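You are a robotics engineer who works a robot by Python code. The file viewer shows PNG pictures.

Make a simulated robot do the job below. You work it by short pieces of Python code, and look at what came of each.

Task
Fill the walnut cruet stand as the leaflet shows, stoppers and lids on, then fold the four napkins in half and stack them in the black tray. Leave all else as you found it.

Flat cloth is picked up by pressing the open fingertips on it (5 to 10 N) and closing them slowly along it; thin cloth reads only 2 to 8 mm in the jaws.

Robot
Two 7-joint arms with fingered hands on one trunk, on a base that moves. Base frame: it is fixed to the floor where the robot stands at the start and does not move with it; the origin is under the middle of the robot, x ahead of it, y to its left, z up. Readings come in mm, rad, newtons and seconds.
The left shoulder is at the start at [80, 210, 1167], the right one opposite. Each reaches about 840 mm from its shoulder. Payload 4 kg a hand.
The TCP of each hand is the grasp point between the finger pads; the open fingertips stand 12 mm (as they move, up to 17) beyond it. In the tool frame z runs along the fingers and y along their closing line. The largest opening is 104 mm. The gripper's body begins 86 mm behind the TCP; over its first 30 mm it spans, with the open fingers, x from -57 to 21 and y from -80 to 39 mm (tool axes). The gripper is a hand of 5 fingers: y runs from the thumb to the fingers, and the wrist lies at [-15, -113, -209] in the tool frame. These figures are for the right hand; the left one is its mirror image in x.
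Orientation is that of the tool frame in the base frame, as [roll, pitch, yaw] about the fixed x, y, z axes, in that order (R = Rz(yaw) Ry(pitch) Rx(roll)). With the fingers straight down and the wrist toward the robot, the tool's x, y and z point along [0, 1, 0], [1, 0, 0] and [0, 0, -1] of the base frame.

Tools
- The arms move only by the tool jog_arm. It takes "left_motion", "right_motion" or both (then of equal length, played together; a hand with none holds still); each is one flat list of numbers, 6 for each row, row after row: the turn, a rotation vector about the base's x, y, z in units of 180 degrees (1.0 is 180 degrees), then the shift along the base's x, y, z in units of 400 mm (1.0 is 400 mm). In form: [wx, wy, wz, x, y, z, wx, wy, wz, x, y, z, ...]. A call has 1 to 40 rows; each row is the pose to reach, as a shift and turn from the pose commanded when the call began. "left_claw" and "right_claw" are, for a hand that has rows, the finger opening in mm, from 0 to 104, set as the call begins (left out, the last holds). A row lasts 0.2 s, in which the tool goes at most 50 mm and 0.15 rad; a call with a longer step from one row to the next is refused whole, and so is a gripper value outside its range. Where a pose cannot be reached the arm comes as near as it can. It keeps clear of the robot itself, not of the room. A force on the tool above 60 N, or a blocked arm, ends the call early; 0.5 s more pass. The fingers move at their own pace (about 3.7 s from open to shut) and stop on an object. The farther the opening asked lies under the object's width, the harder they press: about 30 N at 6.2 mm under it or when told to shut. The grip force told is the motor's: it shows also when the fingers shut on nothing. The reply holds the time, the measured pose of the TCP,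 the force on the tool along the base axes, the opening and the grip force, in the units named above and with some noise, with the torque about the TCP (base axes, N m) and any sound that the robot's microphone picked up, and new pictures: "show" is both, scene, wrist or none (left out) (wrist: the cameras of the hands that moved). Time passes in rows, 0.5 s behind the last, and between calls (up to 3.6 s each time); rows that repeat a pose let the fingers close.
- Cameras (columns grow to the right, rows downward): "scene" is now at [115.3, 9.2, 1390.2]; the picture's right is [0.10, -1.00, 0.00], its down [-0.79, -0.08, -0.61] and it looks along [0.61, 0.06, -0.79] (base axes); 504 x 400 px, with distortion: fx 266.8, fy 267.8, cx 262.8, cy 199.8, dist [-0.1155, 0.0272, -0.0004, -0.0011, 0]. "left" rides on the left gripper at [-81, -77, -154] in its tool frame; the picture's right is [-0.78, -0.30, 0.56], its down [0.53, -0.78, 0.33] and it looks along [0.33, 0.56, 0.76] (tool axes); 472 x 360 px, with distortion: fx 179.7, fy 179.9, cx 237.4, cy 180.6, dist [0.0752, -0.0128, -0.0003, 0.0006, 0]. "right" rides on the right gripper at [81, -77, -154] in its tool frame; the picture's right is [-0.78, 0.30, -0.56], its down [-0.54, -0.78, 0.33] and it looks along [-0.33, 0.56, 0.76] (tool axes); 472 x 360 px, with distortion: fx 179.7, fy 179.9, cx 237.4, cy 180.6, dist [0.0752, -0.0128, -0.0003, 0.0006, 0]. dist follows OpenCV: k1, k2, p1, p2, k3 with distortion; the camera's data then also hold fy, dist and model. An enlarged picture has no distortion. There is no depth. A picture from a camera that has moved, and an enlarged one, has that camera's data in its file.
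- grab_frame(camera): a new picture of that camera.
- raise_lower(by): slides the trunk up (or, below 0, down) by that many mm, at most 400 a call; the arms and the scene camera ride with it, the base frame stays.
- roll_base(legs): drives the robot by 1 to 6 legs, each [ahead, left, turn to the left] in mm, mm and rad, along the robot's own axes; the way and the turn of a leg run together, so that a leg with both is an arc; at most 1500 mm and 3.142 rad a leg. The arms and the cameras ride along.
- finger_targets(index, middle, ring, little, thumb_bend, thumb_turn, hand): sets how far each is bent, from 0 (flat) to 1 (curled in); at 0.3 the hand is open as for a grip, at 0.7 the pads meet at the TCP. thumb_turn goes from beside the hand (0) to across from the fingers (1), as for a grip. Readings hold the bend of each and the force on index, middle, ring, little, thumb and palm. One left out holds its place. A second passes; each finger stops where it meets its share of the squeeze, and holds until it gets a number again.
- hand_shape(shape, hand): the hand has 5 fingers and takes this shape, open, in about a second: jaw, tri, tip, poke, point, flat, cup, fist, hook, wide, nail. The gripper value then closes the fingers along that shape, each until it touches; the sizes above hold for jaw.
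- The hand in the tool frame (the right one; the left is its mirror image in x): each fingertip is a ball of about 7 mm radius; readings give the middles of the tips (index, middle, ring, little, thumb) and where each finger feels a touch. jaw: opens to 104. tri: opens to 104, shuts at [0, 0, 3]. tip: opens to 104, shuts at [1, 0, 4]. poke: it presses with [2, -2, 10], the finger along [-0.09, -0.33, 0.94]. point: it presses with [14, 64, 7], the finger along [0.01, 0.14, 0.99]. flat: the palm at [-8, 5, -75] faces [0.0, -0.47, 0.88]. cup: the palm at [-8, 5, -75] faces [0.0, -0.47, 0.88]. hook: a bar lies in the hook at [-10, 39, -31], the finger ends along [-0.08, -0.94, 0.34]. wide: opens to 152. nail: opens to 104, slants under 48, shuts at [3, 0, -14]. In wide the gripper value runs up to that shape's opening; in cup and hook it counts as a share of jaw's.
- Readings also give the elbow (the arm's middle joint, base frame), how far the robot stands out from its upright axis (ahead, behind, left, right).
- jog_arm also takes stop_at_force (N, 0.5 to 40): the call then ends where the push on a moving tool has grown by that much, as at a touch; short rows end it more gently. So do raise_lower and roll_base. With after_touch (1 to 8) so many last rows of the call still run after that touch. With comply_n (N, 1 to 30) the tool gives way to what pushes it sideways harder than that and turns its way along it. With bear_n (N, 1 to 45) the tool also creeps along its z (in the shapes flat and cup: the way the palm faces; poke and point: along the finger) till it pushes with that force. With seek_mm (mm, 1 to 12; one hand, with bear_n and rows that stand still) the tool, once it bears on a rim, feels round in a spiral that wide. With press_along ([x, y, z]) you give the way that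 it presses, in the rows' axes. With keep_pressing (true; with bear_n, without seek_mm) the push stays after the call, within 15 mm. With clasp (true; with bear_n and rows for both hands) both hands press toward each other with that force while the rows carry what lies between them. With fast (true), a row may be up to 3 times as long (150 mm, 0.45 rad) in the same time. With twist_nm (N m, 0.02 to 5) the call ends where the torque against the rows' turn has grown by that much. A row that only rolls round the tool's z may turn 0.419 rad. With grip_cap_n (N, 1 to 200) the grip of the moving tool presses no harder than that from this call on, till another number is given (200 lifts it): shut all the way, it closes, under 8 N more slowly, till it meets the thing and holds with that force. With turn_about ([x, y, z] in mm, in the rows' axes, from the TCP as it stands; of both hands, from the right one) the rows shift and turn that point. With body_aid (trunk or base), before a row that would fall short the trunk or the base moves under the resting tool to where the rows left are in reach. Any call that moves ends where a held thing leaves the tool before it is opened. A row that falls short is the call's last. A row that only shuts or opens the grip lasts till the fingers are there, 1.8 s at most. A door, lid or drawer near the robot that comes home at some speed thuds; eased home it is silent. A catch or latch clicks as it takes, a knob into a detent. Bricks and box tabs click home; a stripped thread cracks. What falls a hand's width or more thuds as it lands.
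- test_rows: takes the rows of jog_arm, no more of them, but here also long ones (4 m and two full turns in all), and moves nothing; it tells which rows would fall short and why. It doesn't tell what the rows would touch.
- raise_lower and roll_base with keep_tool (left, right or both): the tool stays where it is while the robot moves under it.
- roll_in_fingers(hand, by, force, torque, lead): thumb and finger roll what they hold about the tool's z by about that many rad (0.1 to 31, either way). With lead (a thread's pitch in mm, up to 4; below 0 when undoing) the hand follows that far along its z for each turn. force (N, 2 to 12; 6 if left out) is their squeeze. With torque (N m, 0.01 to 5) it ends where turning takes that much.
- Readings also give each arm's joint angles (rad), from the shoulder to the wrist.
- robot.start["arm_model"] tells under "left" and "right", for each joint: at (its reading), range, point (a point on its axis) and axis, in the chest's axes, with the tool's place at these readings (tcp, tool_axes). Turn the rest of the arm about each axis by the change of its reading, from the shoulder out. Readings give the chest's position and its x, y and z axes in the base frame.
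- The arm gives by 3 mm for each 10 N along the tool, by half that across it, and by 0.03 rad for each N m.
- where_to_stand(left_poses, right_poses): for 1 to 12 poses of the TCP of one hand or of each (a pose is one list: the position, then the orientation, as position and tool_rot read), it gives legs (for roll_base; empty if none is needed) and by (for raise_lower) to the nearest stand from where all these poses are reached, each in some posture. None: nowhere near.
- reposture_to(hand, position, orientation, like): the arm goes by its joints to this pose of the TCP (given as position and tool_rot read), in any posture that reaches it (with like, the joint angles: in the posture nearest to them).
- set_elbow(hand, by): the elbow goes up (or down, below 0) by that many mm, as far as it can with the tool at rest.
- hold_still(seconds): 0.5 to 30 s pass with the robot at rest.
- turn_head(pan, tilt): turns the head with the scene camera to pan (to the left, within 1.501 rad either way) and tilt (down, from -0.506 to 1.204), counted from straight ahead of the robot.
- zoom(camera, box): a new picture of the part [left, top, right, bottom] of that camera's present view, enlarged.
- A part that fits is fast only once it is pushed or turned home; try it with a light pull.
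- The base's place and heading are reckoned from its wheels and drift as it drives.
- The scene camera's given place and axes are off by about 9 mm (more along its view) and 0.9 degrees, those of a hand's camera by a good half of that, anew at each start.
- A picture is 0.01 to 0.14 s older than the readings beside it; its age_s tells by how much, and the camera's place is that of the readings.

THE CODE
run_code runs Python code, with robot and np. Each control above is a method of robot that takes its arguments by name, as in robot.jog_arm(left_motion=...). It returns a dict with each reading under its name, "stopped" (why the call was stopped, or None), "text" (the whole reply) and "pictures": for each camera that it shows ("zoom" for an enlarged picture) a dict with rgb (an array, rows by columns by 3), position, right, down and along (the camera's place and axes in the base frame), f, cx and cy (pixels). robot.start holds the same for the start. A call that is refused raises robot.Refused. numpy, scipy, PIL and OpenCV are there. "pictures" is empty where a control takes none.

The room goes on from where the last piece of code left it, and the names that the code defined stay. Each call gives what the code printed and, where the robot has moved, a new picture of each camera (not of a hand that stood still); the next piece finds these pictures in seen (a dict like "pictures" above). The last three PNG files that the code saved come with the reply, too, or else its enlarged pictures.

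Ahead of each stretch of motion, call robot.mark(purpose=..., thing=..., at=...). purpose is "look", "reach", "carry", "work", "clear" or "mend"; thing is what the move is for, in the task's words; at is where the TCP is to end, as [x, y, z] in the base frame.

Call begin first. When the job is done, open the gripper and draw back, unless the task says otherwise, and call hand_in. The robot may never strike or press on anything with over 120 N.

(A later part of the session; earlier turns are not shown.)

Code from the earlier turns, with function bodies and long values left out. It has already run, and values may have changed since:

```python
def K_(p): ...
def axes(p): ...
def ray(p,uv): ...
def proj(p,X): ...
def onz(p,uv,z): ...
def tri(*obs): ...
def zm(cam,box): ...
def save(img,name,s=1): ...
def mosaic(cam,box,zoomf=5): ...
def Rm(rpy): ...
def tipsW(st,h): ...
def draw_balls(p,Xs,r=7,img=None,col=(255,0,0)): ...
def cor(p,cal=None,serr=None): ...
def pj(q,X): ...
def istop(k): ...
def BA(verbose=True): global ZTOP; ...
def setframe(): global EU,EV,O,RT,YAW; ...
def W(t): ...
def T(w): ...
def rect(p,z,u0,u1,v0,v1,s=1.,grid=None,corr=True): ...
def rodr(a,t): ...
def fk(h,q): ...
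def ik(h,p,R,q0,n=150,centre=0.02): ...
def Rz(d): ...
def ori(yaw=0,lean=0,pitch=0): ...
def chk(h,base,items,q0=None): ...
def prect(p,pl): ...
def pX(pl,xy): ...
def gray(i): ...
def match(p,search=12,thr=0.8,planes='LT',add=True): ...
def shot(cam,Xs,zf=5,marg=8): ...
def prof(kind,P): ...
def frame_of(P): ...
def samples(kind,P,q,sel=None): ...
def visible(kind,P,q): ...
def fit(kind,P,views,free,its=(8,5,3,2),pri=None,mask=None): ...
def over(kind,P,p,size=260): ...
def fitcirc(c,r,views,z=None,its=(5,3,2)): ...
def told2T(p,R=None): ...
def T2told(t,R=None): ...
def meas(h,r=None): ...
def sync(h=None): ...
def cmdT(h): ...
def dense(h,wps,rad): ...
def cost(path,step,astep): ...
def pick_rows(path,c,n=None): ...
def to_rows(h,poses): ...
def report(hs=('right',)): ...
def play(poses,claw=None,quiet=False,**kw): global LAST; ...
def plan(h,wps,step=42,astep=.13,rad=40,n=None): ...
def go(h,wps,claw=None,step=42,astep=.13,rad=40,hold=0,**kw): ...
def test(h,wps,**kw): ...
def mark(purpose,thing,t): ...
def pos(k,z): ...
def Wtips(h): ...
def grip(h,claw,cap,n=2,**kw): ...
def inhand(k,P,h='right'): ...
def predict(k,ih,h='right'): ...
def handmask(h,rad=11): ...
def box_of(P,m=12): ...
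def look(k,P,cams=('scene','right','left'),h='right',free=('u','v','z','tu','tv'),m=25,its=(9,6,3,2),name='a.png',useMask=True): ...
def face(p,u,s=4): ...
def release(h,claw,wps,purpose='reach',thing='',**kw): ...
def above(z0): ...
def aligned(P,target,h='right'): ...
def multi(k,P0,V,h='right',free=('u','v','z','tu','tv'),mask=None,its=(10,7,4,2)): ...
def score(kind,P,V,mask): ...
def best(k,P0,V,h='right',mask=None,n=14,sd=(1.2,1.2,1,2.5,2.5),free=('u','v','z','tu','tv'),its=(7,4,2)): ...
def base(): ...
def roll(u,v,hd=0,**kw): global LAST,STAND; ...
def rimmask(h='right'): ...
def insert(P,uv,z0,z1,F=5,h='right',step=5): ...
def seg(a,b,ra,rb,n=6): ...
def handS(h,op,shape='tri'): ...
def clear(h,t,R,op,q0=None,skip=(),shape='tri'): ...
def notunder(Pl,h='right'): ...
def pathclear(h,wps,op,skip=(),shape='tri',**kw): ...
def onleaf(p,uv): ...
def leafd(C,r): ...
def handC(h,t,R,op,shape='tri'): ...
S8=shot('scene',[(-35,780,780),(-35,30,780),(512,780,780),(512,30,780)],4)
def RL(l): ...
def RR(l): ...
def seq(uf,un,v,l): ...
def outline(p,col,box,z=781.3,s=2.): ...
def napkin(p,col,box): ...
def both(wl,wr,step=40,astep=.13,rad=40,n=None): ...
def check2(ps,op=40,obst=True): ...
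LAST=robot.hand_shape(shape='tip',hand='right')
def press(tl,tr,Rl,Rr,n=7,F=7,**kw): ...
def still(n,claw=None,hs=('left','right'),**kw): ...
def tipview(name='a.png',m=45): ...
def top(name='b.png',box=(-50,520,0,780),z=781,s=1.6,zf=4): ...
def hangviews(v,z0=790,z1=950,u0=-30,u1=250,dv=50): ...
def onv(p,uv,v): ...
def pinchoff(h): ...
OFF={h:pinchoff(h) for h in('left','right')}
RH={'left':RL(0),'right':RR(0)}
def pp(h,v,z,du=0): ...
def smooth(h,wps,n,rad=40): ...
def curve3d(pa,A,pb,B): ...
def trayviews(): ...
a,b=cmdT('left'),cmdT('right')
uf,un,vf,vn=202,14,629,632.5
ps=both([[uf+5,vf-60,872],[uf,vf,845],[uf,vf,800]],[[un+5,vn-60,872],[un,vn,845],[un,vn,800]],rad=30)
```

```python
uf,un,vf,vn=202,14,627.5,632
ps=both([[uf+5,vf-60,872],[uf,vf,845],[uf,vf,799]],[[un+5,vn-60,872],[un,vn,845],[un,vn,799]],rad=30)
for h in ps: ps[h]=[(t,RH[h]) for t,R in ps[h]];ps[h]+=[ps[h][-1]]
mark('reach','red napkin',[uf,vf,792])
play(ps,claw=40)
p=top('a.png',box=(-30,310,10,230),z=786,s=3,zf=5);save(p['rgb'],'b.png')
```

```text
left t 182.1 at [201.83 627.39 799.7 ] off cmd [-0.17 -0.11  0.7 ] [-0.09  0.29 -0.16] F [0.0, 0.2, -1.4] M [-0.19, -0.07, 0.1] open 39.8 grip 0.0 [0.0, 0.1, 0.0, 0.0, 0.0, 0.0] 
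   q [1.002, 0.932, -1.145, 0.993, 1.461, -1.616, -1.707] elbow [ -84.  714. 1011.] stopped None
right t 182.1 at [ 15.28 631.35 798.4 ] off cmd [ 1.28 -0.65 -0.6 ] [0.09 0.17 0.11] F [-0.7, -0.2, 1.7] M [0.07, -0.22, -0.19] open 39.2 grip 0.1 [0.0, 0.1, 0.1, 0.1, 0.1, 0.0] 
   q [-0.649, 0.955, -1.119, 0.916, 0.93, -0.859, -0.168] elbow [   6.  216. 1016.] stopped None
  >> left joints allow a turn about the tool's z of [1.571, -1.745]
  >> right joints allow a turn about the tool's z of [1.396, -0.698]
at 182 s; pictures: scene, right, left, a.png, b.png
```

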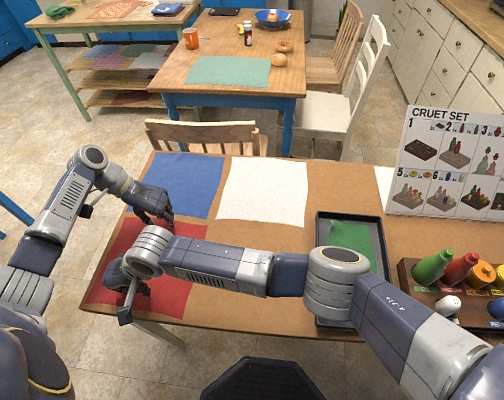

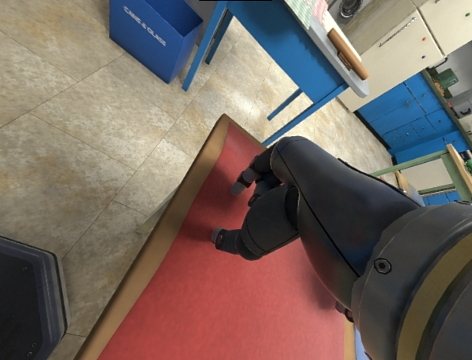

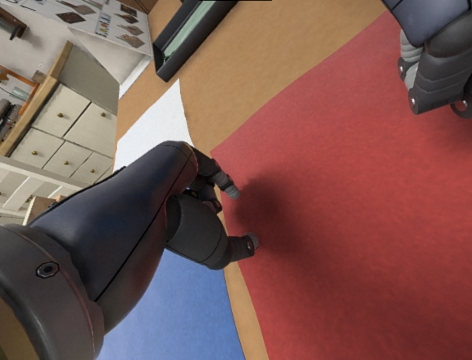

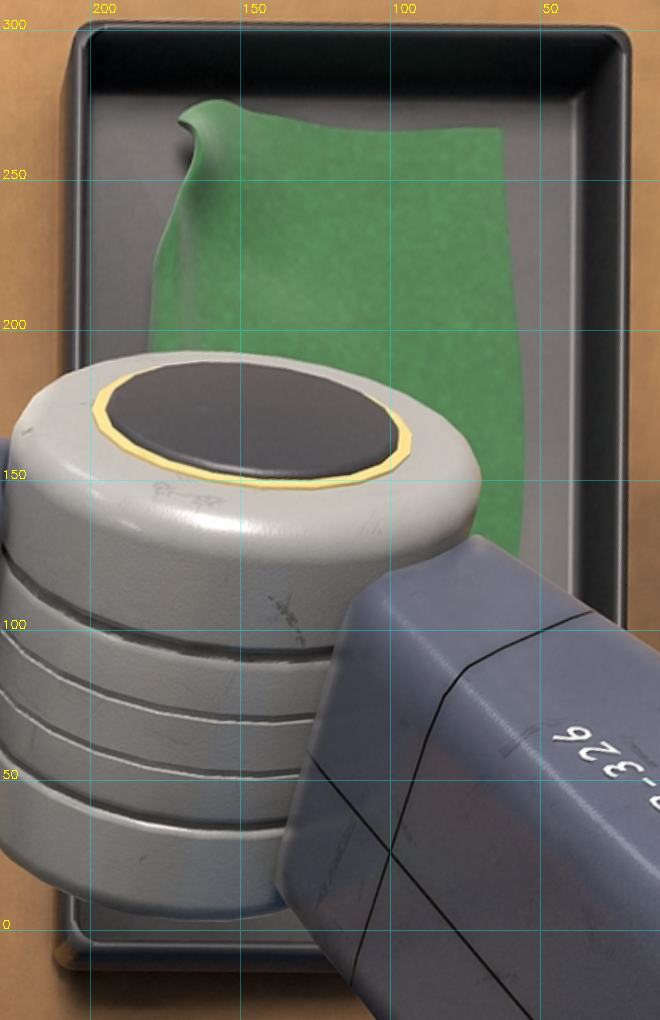

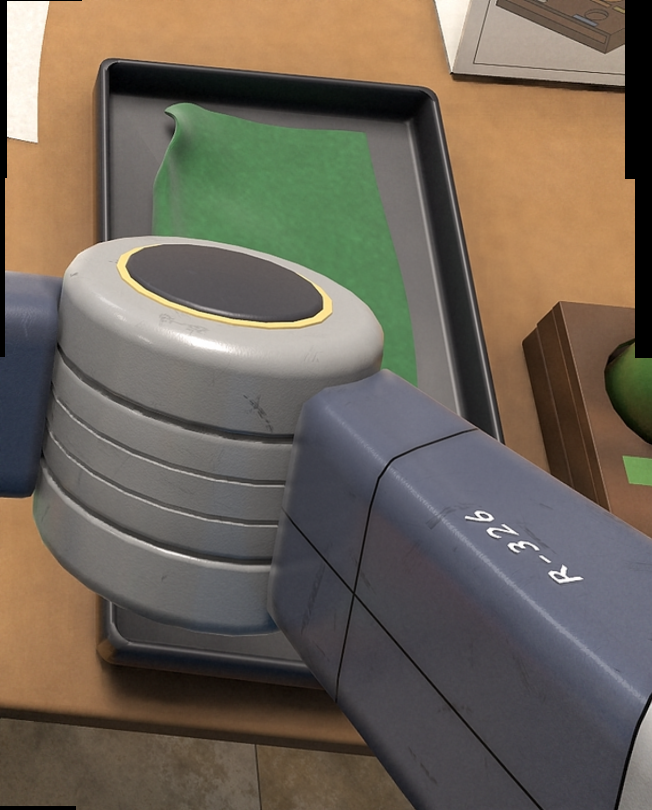

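```python
sync()
mark('work','red napkin',[uf,vf,792])
press([uf,vf],[un,vn],RH['left'],RH['right'],n=7)
ok=min(LAST['left_contact_force'][2],LAST['right_contact_force'][2])>4.5
if not ok: still(3,bear_n=7,press_along=[0,0,-1])
still(2,claw=0,bear_n=7,press_along=[0,0,-1],grip_cap_n=15);print(LAST['left_fingertips'],LAST['right_fingertips'])
tipview()
p=top(box=(-50,260,480,790),s=2.4)
```

```text
left t 184.0 at [202.24 626.81 791.8 ] off cmd [ 0.24 -0.69 -3.9 ] [-0.21 -0.29 -0.27] F [-2.7, 2.7, 7.5] M [-0.32, -0.19, 0.32] open 39.5 grip 0.0 [1.4, 0.0, 0.0, 0.0, 2.8, 0.0] 
   q [0.997, 0.92, -1.143, 0.972, 1.454, -1.6, -1.733] elbow [ -84.  711. 1009.] stopped None
right t 184.0 at [ 12.56 632.1  792.4 ] off cmd [-1.44  0.1  -2.  ] [0.02 0.17 0.11] F [0.7, 0.1, 6.8] M [-0.22, 0.07, 0.03] open 40.1 grip 0.0 [0.5, 0.0, 0.0, 0.0, 0.1, 0.1] 
   q [-0.663, 0.948, -1.117, 0.894, 0.93, -0.845, -0.175] elbow [   3.  219. 1015.] stopped None
  >> left_mean force [-1.75, 2.46, 6.0]
  >> left_touch [[-3.1, 29.0, 12.9], None, None, None, [-4.5, -32.2, 12.9]]
  >> right_mean force [0.76, 1.04, 5.06]
  >> right_touch [[3.0, 28.6, 11.9], None, None, None, None]
  >> left joints allow a turn about the tool's z of [1.571, -1.571]
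  >> right joints allow a turn about the tool's z of [1.396, -0.698]
left t 186.9 at [201.68 627.11 794.  ] off cmd [-0.56  0.3   2.2 ] [0.18 0.06 0.52] F [0.1, 0.0, 6.4] M [0.1, 0.25, -0.21] open 0.0 grip 15.5 [0.1, 0.0, 0.1, 0.0, 0.0, 0.1] 
   q [1.0, 0.92, -1.141, 0.984, 1.449, -1.602, -1.717] elbow [ -85.  711. 1009.] stopped None
right t 186.9 at [ 12.12 632.48 791.5 ] off cmd [-0.44  0.38 -0.9 ] [-0.    0.11 -0.  ] F [-0.2, -0.2, 5.9] M [-0.53, 0.25, -0.01] open 0.0 grip 15.6 [0.0, 0.0, 0.0, 0.0, 0.0, 0.0] 
   q [-0.665, 0.946, -1.114, 0.89, 0.93, -0.841, -0.176] elbow [   3.  219. 1014.] stopped None
  >> left_mean force [0.03, 0.14, 7.03]
  >> right_mean force [-0.26, -0.05, 5.74]
  >> left joints allow a turn about the tool's z of [1.571, -1.571]
  >> right joints allow a turn about the tool's z of [1.396, -0.698]
[[-1.8, 3.8, 4.4], [7.8, -3.2, -56.6], [25.3, -6.9, -64.3], [36.7, -7.5, -69.2], [0.3, -8.4, 4.2]] [[4.3, -9.0, -0.3], [-8.9, -2.9, -56.8], [-25.6, -5.8, -63.7], [-36.2, -6.6, -68.5], [-2.2, -14.6, 1.7]]
at 187 s; pictures: scene, right, left, a.png, b.png
```

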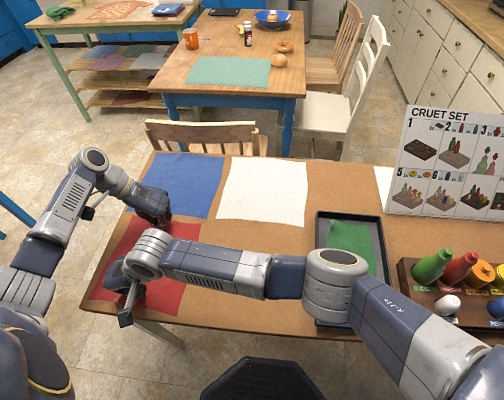

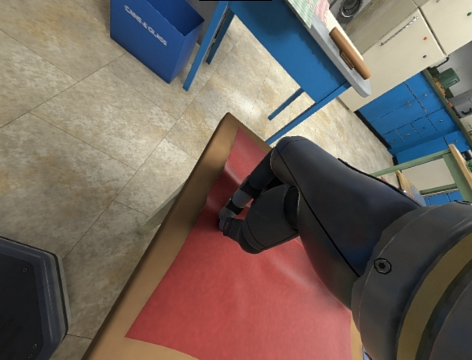

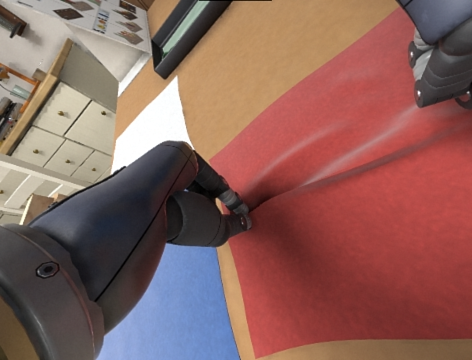

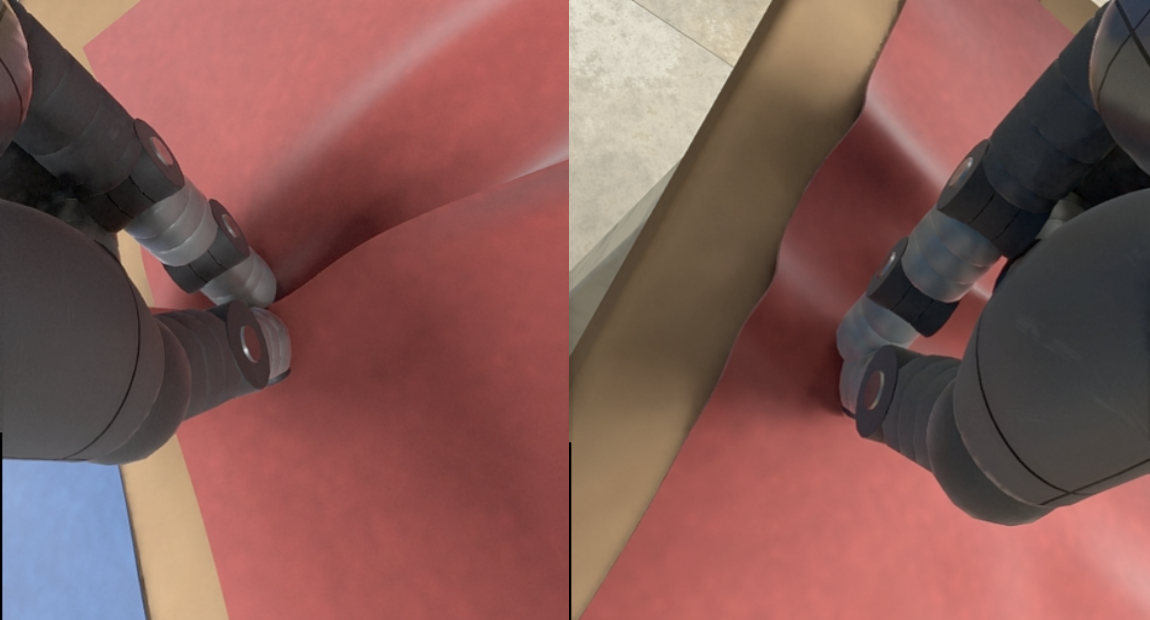

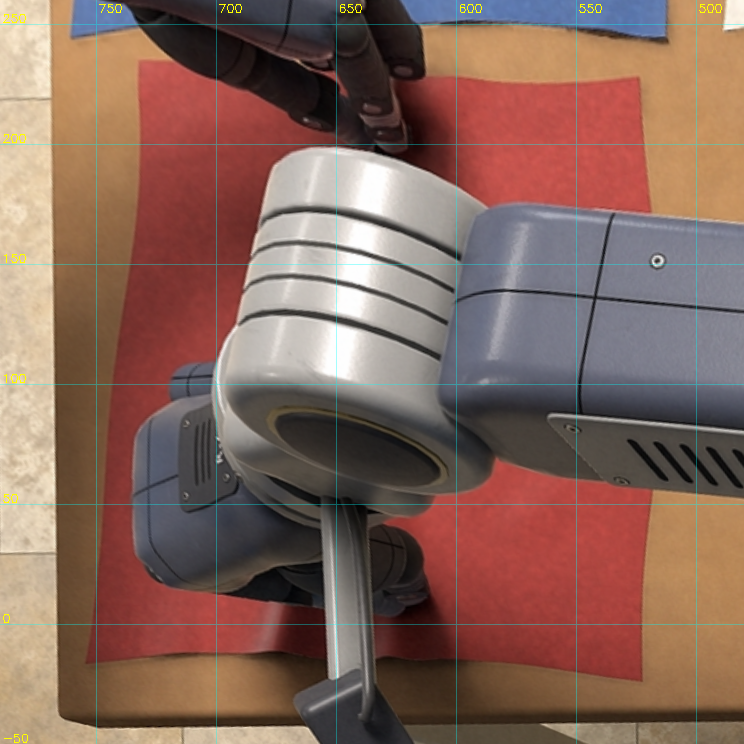

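```python
mark('mend','red napkin',[14,640,792])
c=cmdT('right')[0];R_=RH['right']
play({'right':[(np.array(t,float),R_) for t in([c[0],c[1],799],[13,636,803],[14,640,804],[14,640,804],[14,640,804],[14,640,804],[14,640,803],[14,640,800])]},claw=44)
sync('right')
play({'right':[(np.array([14,640,cmdT('right')[0][2]-4]),R_)]*8},bear_n=10,press_along=[0,0,-1]);print(LAST['right_fingertips'])
tipview()
```

```text
right t 189.0 at [ 14.69 639.46 797.3 ] off cmd [ 0.69 -0.54 -2.7 ] [ 0.02 -0.23  0.11] F [0.2, 2.5, 2.3] M [-0.33, -0.04, 0.03] open 42.7 grip 0.1 [0.0, 0.0, 0.0, 0.0, 0.1, 0.1] 
   q [-0.686, 0.967, -1.103, 0.867, 0.934, -0.845, -0.18] elbow [   3.  225. 1019.] stopped None
  >> right joints allow a turn about the tool's z of [1.222, -0.698]
right t 191.1 at [ 13.52 640.36 792.2 ] off cmd [-0.48  0.36 -1.1 ] [ 0.02 -0.11 -0.35] F [-0.2, -2.1, 10.1] M [-0.11, -0.01, -0.06] open 45.1 grip 0.1 [0.1, 0.0, 0.0, 0.1, 0.2, 0.0] 
   q [-0.698, 0.962, -1.1, 0.85, 0.927, -0.831, -0.173] elbow [   0.  226. 1018.] stopped None
  >> left_mean force [0.05, 0.28, 6.48]
  >> right_mean force [1.15, -1.55, 9.1]
  >> right joints allow a turn about the tool's z of [1.222, -0.698]
[[-0.7, 28.6, 3.6], [-7.8, -3.9, -47.2], [-25.4, -7.2, -56.1], [-36.6, -7.8, -61.7], [-0.2, -29.4, 1.9]]
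at 191 s; pictures: scene, right, a.png
```

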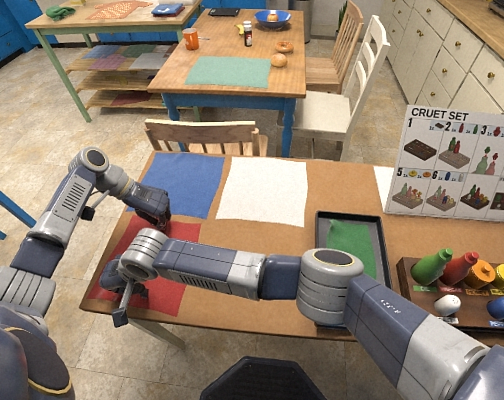

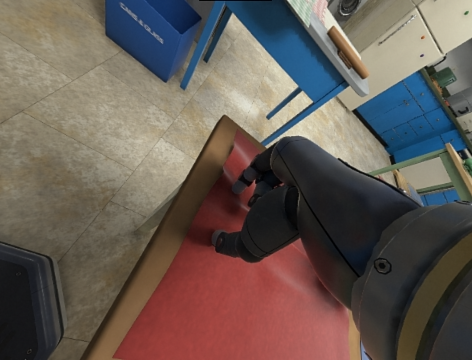

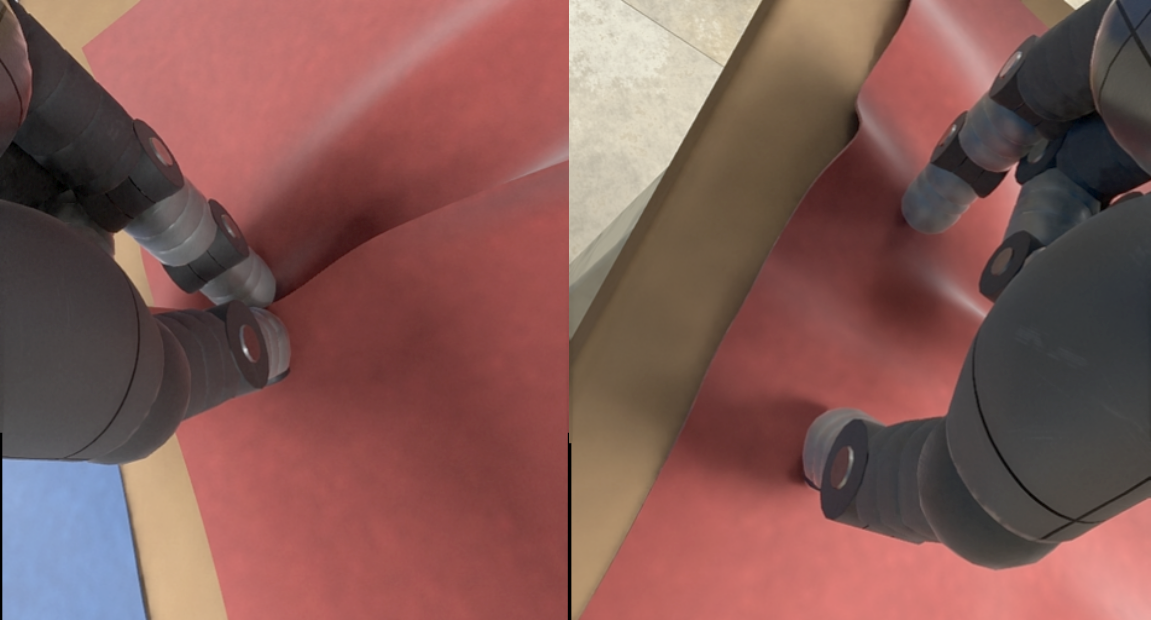

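```python
still(14,claw=0,hs=('right',),bear_n=10,press_along=[0,0,-1],grip_cap_n=7.5);print(LAST['right_fingertips'])
tipview()
p=top(box=(-50,260,480,790),s=2.4)
```

```text
right t 196.5 at [ 14.03 639.77 792.  ] off cmd [ 0.51 -0.59 -0.2 ] [ 0.07 -0.    0.  ] F [0.1, -3.0, 9.9] M [-0.02, -0.09, -0.05] open 6.3 grip 7.7 [0.0, 0.1, 0.1, 0.0, 1.9, 0.0] 
   q [-0.696, 0.96, -1.1, 0.852, 0.925, -0.831, -0.175] elbow [   0.  226. 1017.] stopped None
  >> left_mean force [0.14, 0.28, 6.37]
  >> right_mean force [-0.15, -3.11, 9.66]
  >> right_touch [None, None, None, None, [4.1, -8.6, 11.7]]
  >> right joints allow a turn about the tool's z of [1.222, -0.698]
[[1.2, 10.6, 2.9], [-7.9, -2.9, -58.4], [-25.3, -5.7, -64.9], [-36.2, -5.1, -71.3], [0.1, -6.7, 2.2]]
at 197 s; pictures: scene, right, a.png, b.png
```

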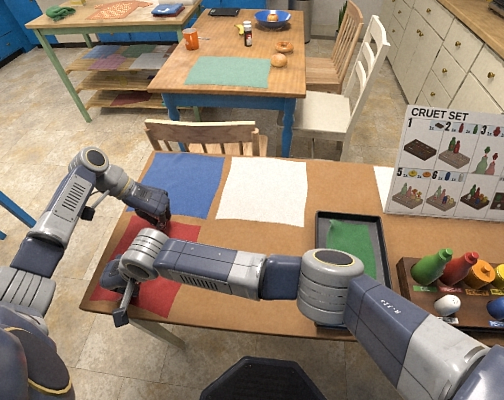

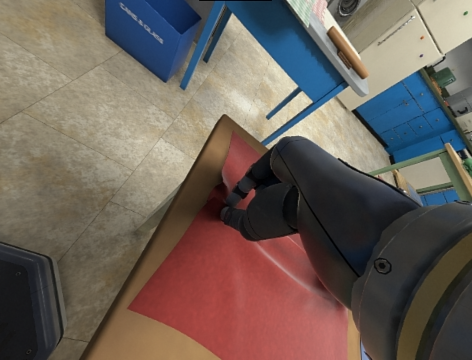

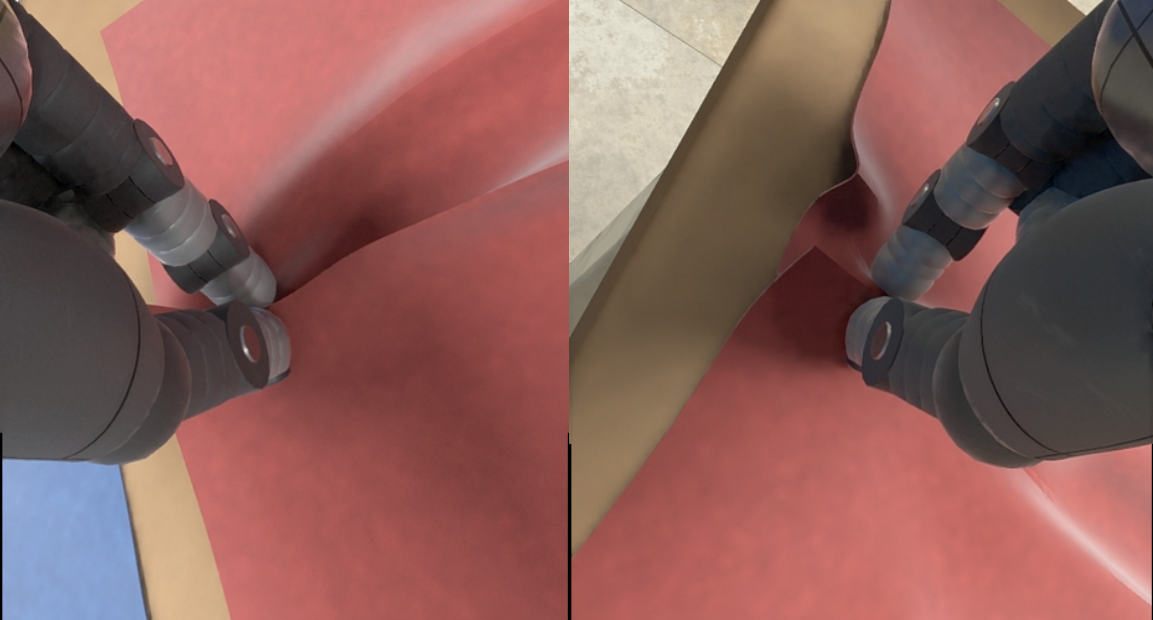

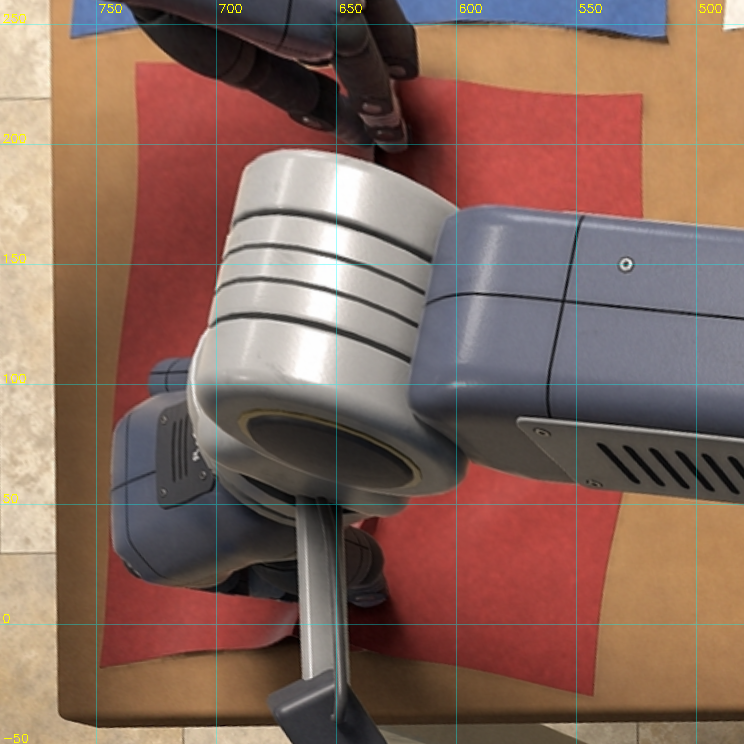

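```python
sync();OFF={h:pinchoff(h) for h in('left','right')};print(OFF)
P0={h:meas(h)[0]+OFF[h] for h in OFF};print(P0)
vm=(P0['left'][1]+P0['right'][1])/2;sep=np.linalg.norm((P0['left']-P0['right'])[:2]);um=(P0['left'][0]+P0['right'][0])/2
mark('work','red napkin',[P0['left'][0],vm,935])
zs=[796,804,814,827,842,859,877,895,911,924,932,936]
def liftrows(h):
    e=np.array([um+(sep/2 if h=='left' else -sep/2),vm,0]);out=[]
    for i,z in enumerate(zs):
        f=min(1,i/8);p=P0[h]*(1-f)+e*f;p[2]=z;out.append((p-OFF[h],RH[h]))
    return out
play({h:liftrows(h) for h in OFF},claw=0,grip_cap_n=15);print(LAST['left_fingertips'],LAST['right_fingertips'])
HV=hangviews(vm)
for v in(72,80): print(v,clear('right',np.array([53,v,805]),RH['right'],24)[:2],clear('right',np.array([53,v,805]),RR(15),24)[:2])
```

```text
{'left': array([-0.74,  2.3 , -4.3 ]), 'right': array([-0.63,  1.96, -2.55])}
{'left': array([201.02, 629.3 , 789.7 ]), 'right': array([ 13.4 , 641.72, 789.45])}
left t 200.1 at [202.23 633.5  936.1 ] off cmd [ 0.26  0.3  -4.2 ] [-0.02 -0.11 -0.27] F [-0.4, 0.2, -0.7] M [-0.04, -0.05, 0.15] open 0.0 grip 3.0 [0.0, 0.0, 0.0, 0.0, 0.0, 0.1] 
   q [1.021, 1.115, -1.016, 1.175, 1.581, -1.827, -1.468] elbow [ -72.  740. 1056.] stopped None
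right t 200.1 at [ 14.72 633.47 933.7 ] off cmd [ 0.89 -0.08 -4.85] [-0.09  0.11  0.11] F [0.4, 0.1, 0.3] M [0.12, 0.18, -0.12] open 5.7 grip 14.5 [0.0, 0.0, 0.1, 0.0, 0.0, 0.1] 
   q [-0.623, 1.145, -1.038, 1.107, 0.962, -1.155, -0.04] elbow [  33.  229. 1064.] stopped None
  >> left joints allow a turn about the tool's z of [1.571, -1.745]
  >> right joints allow a turn about the tool's z of [0.873, -1.047]
[[-5.1, -1.0, 2.9], [8.7, -4.4, -50.3], [24.3, -6.6, -57.9], [36.0, -8.4, -63.3], [6.2, -2.0, 1.5]] [[1.2, 10.6, 2.9], [-7.9, -2.9, -58.4], [-25.3, -5.7, -64.9], [-36.2, -5.1, -71.3], [-0.1, -4.5, 1.8]]
72 ({'gb': (9, 74), 'rb': (53, 76), 'oj': (123, 75), 'yj': (176, 77), 'pep': (135, 93), 'salt': (55, 72)}, np.float64(0.0)) ({'gb': (42, 73), 'rb': (80, 75), 'oj': (137, 74), 'yj': (189, 77), 'pep': (143, 77), 'salt': (51, 72)}, np.float64(0.0))
80 ({'gb': (13, 74), 'rb': (58, 76), 'oj': (129, 75), 'yj': (182, 77), 'pep': (138, 93), 'salt': (61, 72)}, np.float64(0.0)) ({'gb': (45, 73), 'rb': (85, 76), 'oj': (142, 75), 'yj': (195, 77), 'pep': (149, 77), 'salt': (57, 72)}, np.float64(0.0))
at 201 s; pictures: scene, right, left, a.png, b.png, c.png
```

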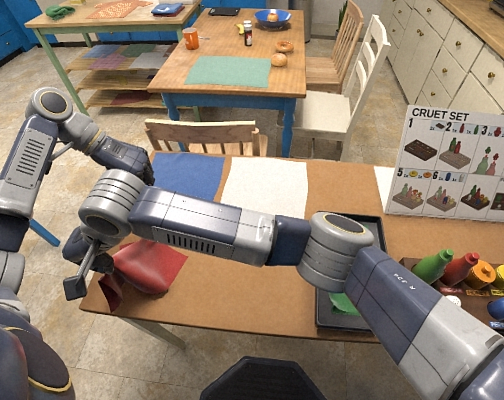

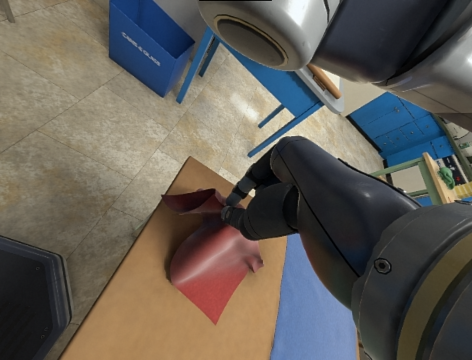

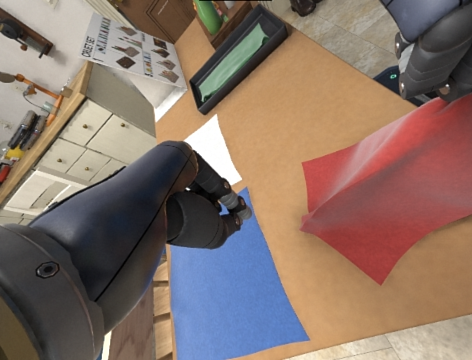

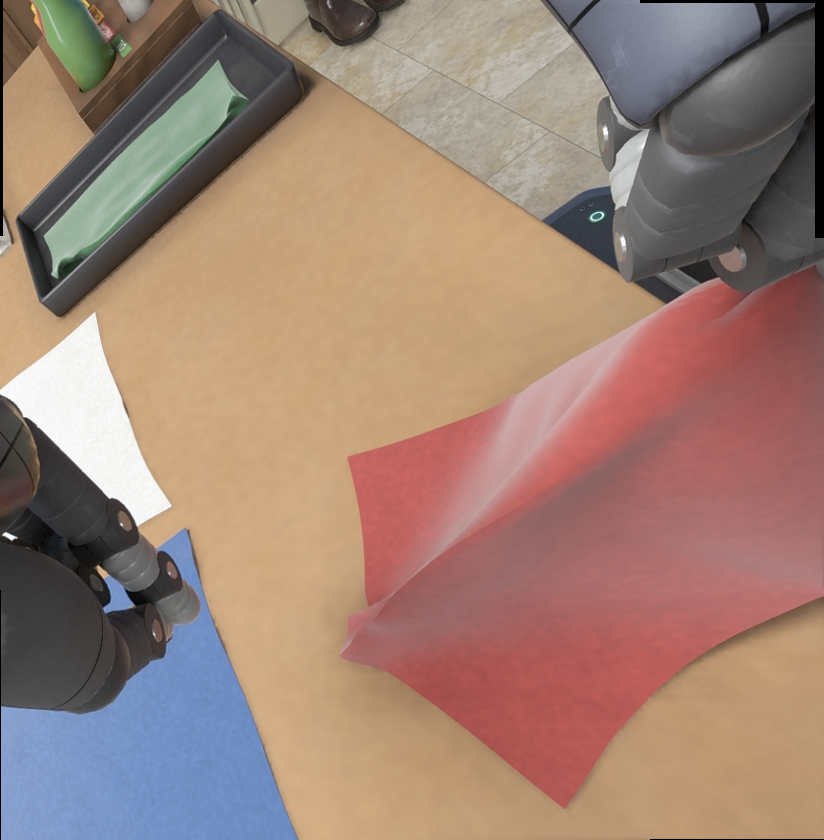

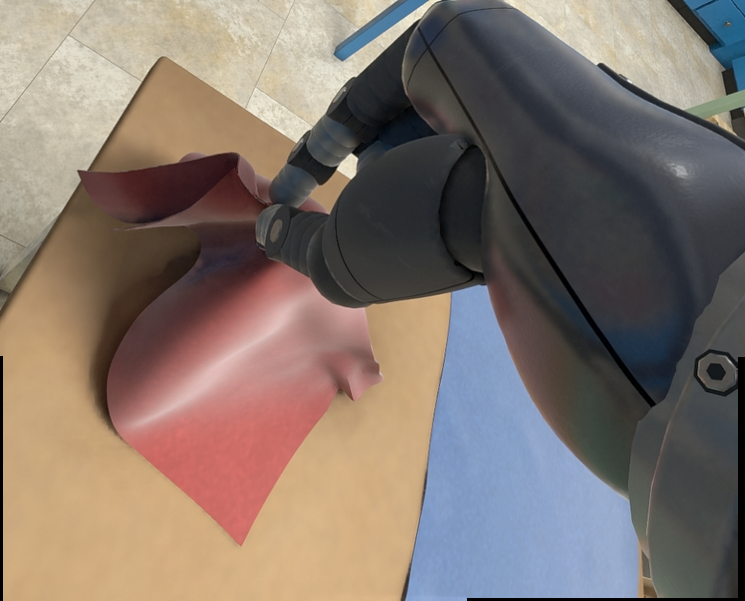

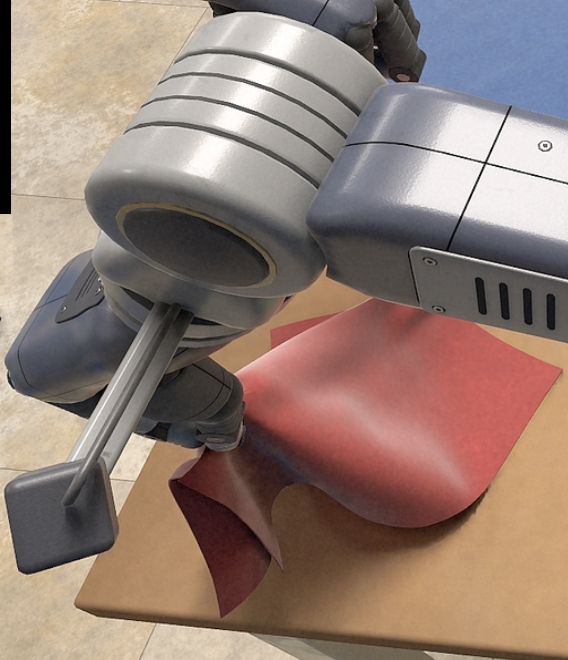

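```python
A_,B_,C_=[cor(p) for p in HV]
for nm,ob in dict(FR=[(A_,(348,457)),(B_,(241,545)),(C_,(562,368))],FL=[(A_,(567,808)),(C_,(272,332))],M1=[(A_,(341,656)),(B_,(381,375))],M2=[(A_,(350,617)),(B_,(353,399))],NL=[(B_,(78,171)),(C_,(221,616))],NR=[(B_,(114,231)),(C_,(282,570))]).items():
    X,e=tri(*ob);print(nm,T(X),e)
print(T(onz(A_,(567,808),781)))
save(np.hstack([rect(p,781,-50,260,470,790,2,50) for p in HV[:2]]),'a.png')
```

```text
FR [126.95 534.   782.05] [0.6, 0.4, 0.4]
FL [133.78 730.76 778.26] [0.5, 0.5]
M1 [183.9  640.76 796.27] [0.6, 0.6]
M2 [171.94 622.19 787.96] [0.2, 0.2]
NL [-46.54 643.68 844.1 ] [0.3, 0.3]
NR [-17.42 633.87 824.48] [0.9, 0.9]
[133.26 730.88 781.  ]
at 201 s; pictures: a.png
```

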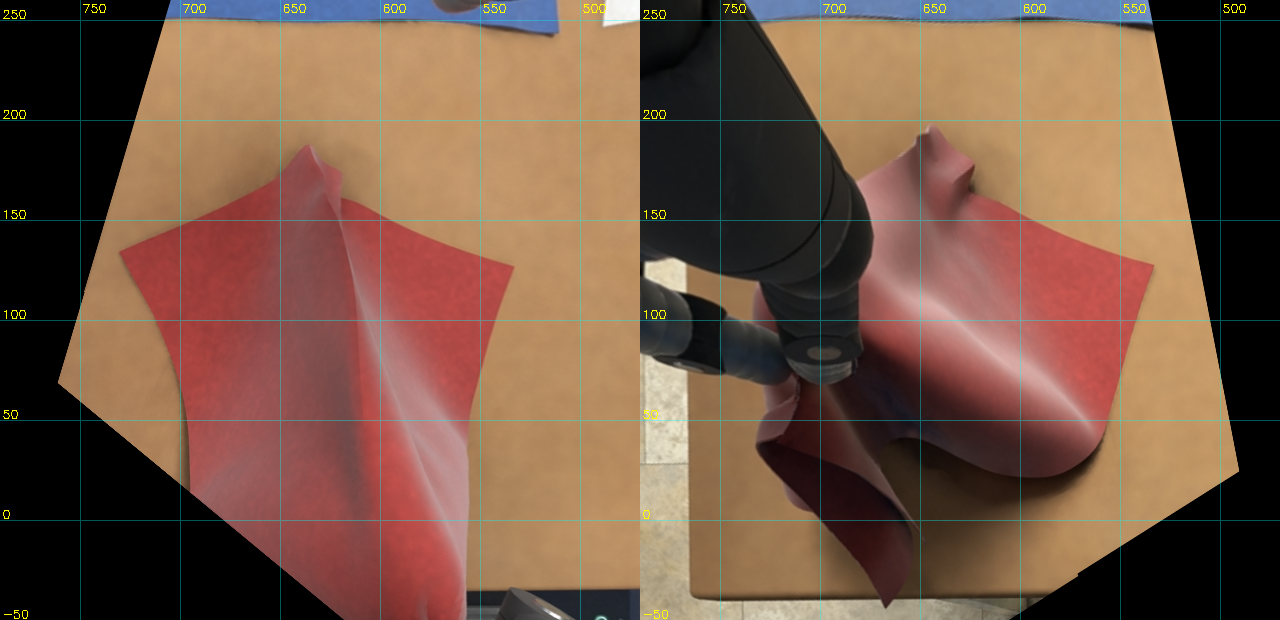

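```python
sync()
mark('mend','red napkin',[151,633.5,792])
LAST=robot.hand_shape(shape='tri',hand='left')
sync()
pr=smooth('right',[([-14,633.5,895],RH['right']),[-30,633.5,850],[-36,633.5,812]],10,rad=20)
pl=smooth('left',[([178,633.5,895],RH['left']),[155,633.5,850],[152,633.5,818]],10,rad=20)
ps={'left':pl+[pl[-1]],'right':pr+[pr[-1]]};check2(ps)
play(ps,claw={'left':46});print(LAST['left_fingertips'],LAST['right_fingertips'])
HV=hangviews(633,z0=780,z1=830,u0=-60,u1=200,dv=110)
```

```text
hand-hand [65, 65, 66, 67, 67, 66, 66, 67, 67, 67, 67] 
room {'gb': 224, 'rb': 284, 'oj': 343, 'yj': 407, 'pep': 364, 'salt': 247, 'leaf': 376}
every row is in reach

left t 204.9 at [152.37 633.53 818.5 ] off cmd [0.37 0.03 0.5 ] [-0.09 -0.    0.13] F [0.5, 2.0, -0.6] M [-0.29, 0.0, 0.08] open 45.8 grip 0.1 [0.0, 0.2, 0.0, 0.0, 0.0, 0.1] 
   q [1.199, 0.852, -1.164, 1.246, 1.41, -1.709, -1.637] elbow [-132.  717.  994.] stopped None
right t 204.9 at [-35.94 633.63 811.5 ] off cmd [ 0.06  0.13 -0.5 ] [-0.21  0.11  0.11] F [-0.9, 1.2, 1.7] M [-0.1, -0.19, 0.02] open 5.7 grip 15.1 [0.1, 0.0, 0.1, 0.0, 0.0, 0.0] 
   q [-0.681, 0.927, -1.141, 1.056, 0.799, -0.92, 0.024] elbow [  -2.  219. 1010.] stopped None
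  >> left joints allow a turn about the tool's z of [1.745, -1.396]
  >> right joints allow a turn about the tool's z of [1.047, -1.047]
[[-9.5, 29.4, 3.5], [7.7, 29.7, 4.1], [24.6, -6.9, -55.5], [37.3, -8.1, -60.7], [0.1, -31.3, 2.2]] [[1.2, 10.6, 2.9], [-7.9, -2.9, -58.4], [-25.3, -5.7, -64.9], [-36.2, -5.1, -71.3], [-0.1, -4.5, 1.8]]
at 205 s; pictures: scene, right, left, a.png, b.png, c.png
```

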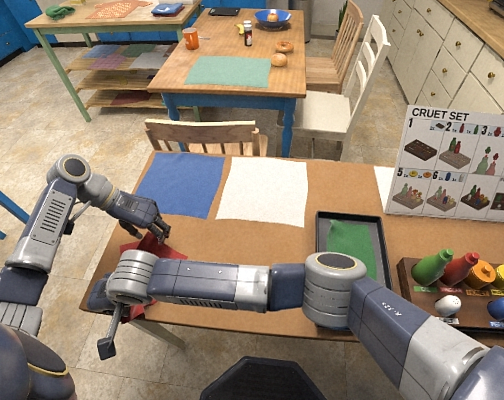

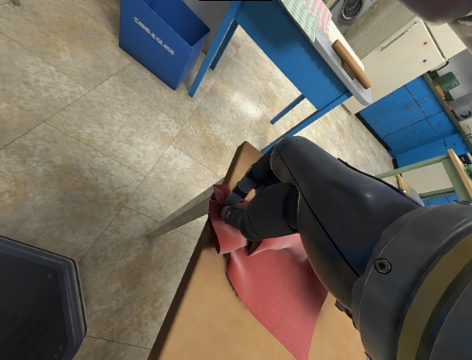

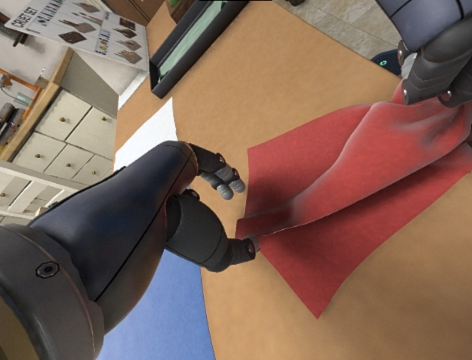

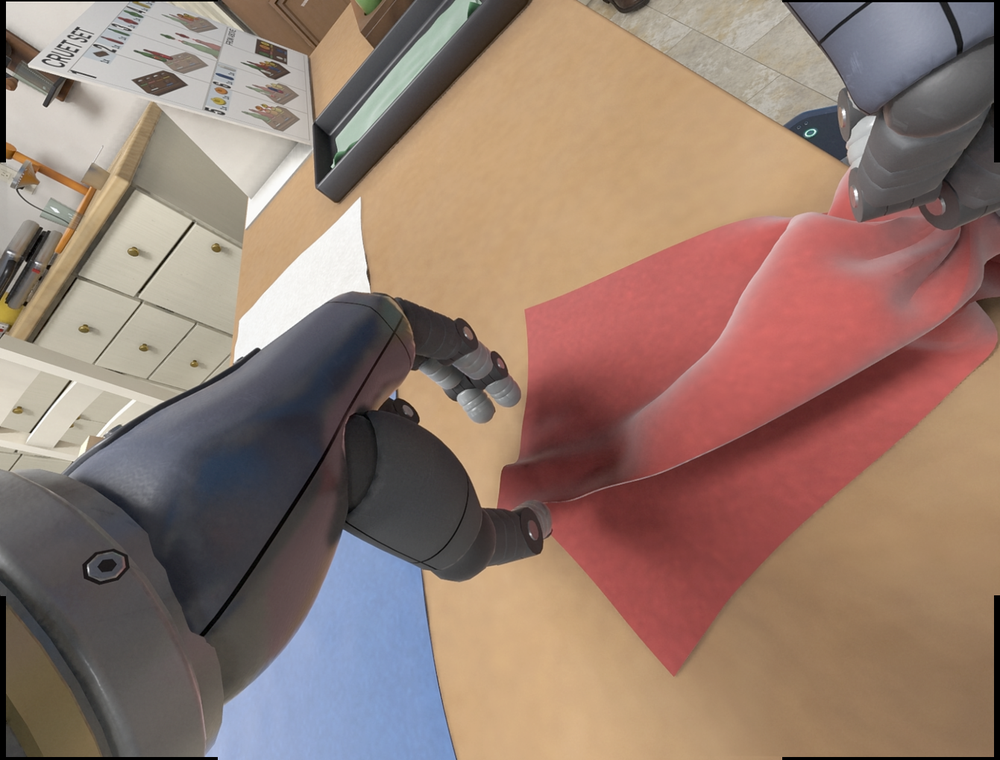

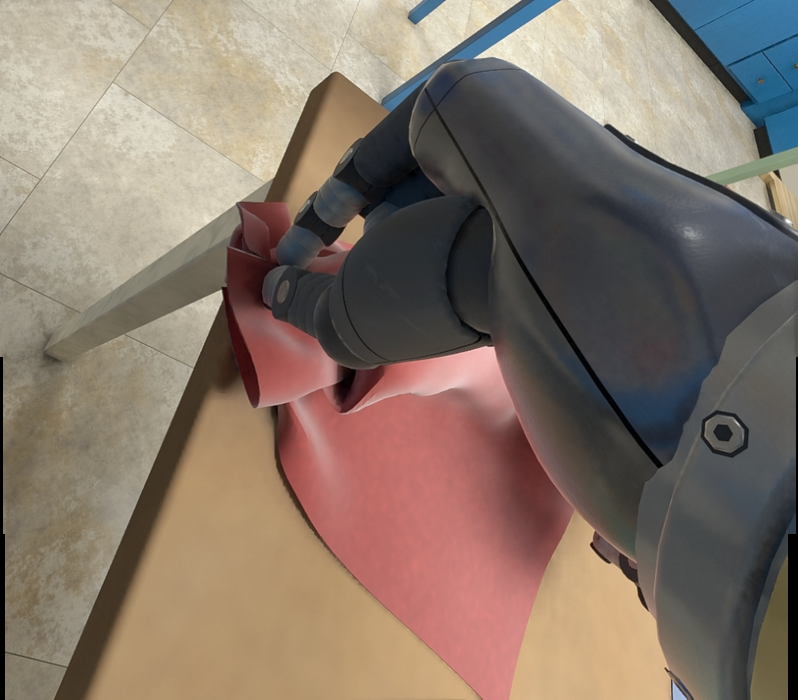

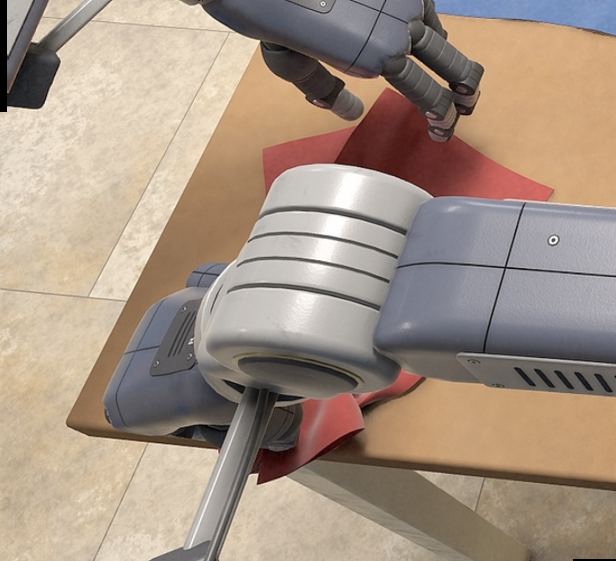

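```python
sc=max(HV[0]['rgb'].shape)/1000
curve3d(HV[0],[(np.array(a)*sc).round() for a in((502,497),(560,502),(600,490),(650,474),(700,455))],HV[2],[(390,86),(375,106),(358,130),(338,162)])
im=rect(HV[0],781,40,220,510,760,4,20);save((255*(im/255.)**.7).astype(np.uint8),'a.png')
```

```text
[673. 666.] [163.87 648.46 814.06] 0.0
[751. 673.] [141.44 660.01 805.44] 0.3
[805. 657.] [122.72 663.21 805.26] 0.3
[872. 636.] [110.37 663.7  807.5 ] 9.2
[939. 610.] [ 98.03 662.73 817.18] 18.3
at 205 s; pictures: a.png
```

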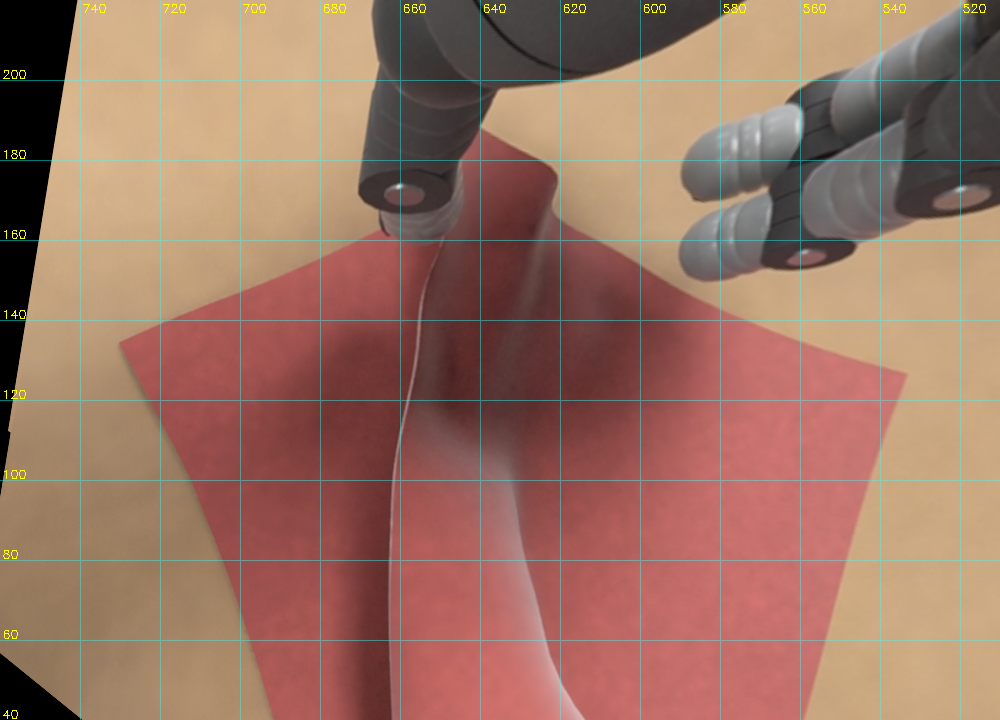

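```python
sync('left')
go('left',[([145,644,812],RH['left']),[144,644,796]],claw=52,step=8,rad=5,quiet=True)
still(3,claw=0,hs=('left',),grip_cap_n=12);print(LAST['left_fingertips'])
HV=hangviews(640,z0=780,z1=830,u0=-60,u1=200,dv=110)
tipview('b.png')
```

```text
left t 209.7 at [143.77 643.47 796.1 ] off cmd [-0.23 -0.53  0.1 ] [-0.09 -0.    0.13] F [0.6, 0.7, 1.6] M [0.0, 0.08, 0.19] open 0.0 grip 11.9 [0.0, 0.0, 0.0, 0.0, 0.0, 0.0] 
   q [1.227, 0.82, -1.18, 1.206, 1.381, -1.693, -1.707] elbow [-141.  714.  987.] stopped None
  >> left_mean force [0.68, 0.68, 1.31]
  >> right_mean force [-0.85, 1.16, 1.65]
  >> left joints allow a turn about the tool's z of [1.745, -1.396]
[[-9.3, 0.9, 3.9], [7.1, 2.0, 5.7], [25.0, -7.0, -62.6], [35.7, -6.2, -68.5], [0.3, -8.6, 4.5]]
at 210 s; pictures: scene, left, a.png, c.png, b.png
```

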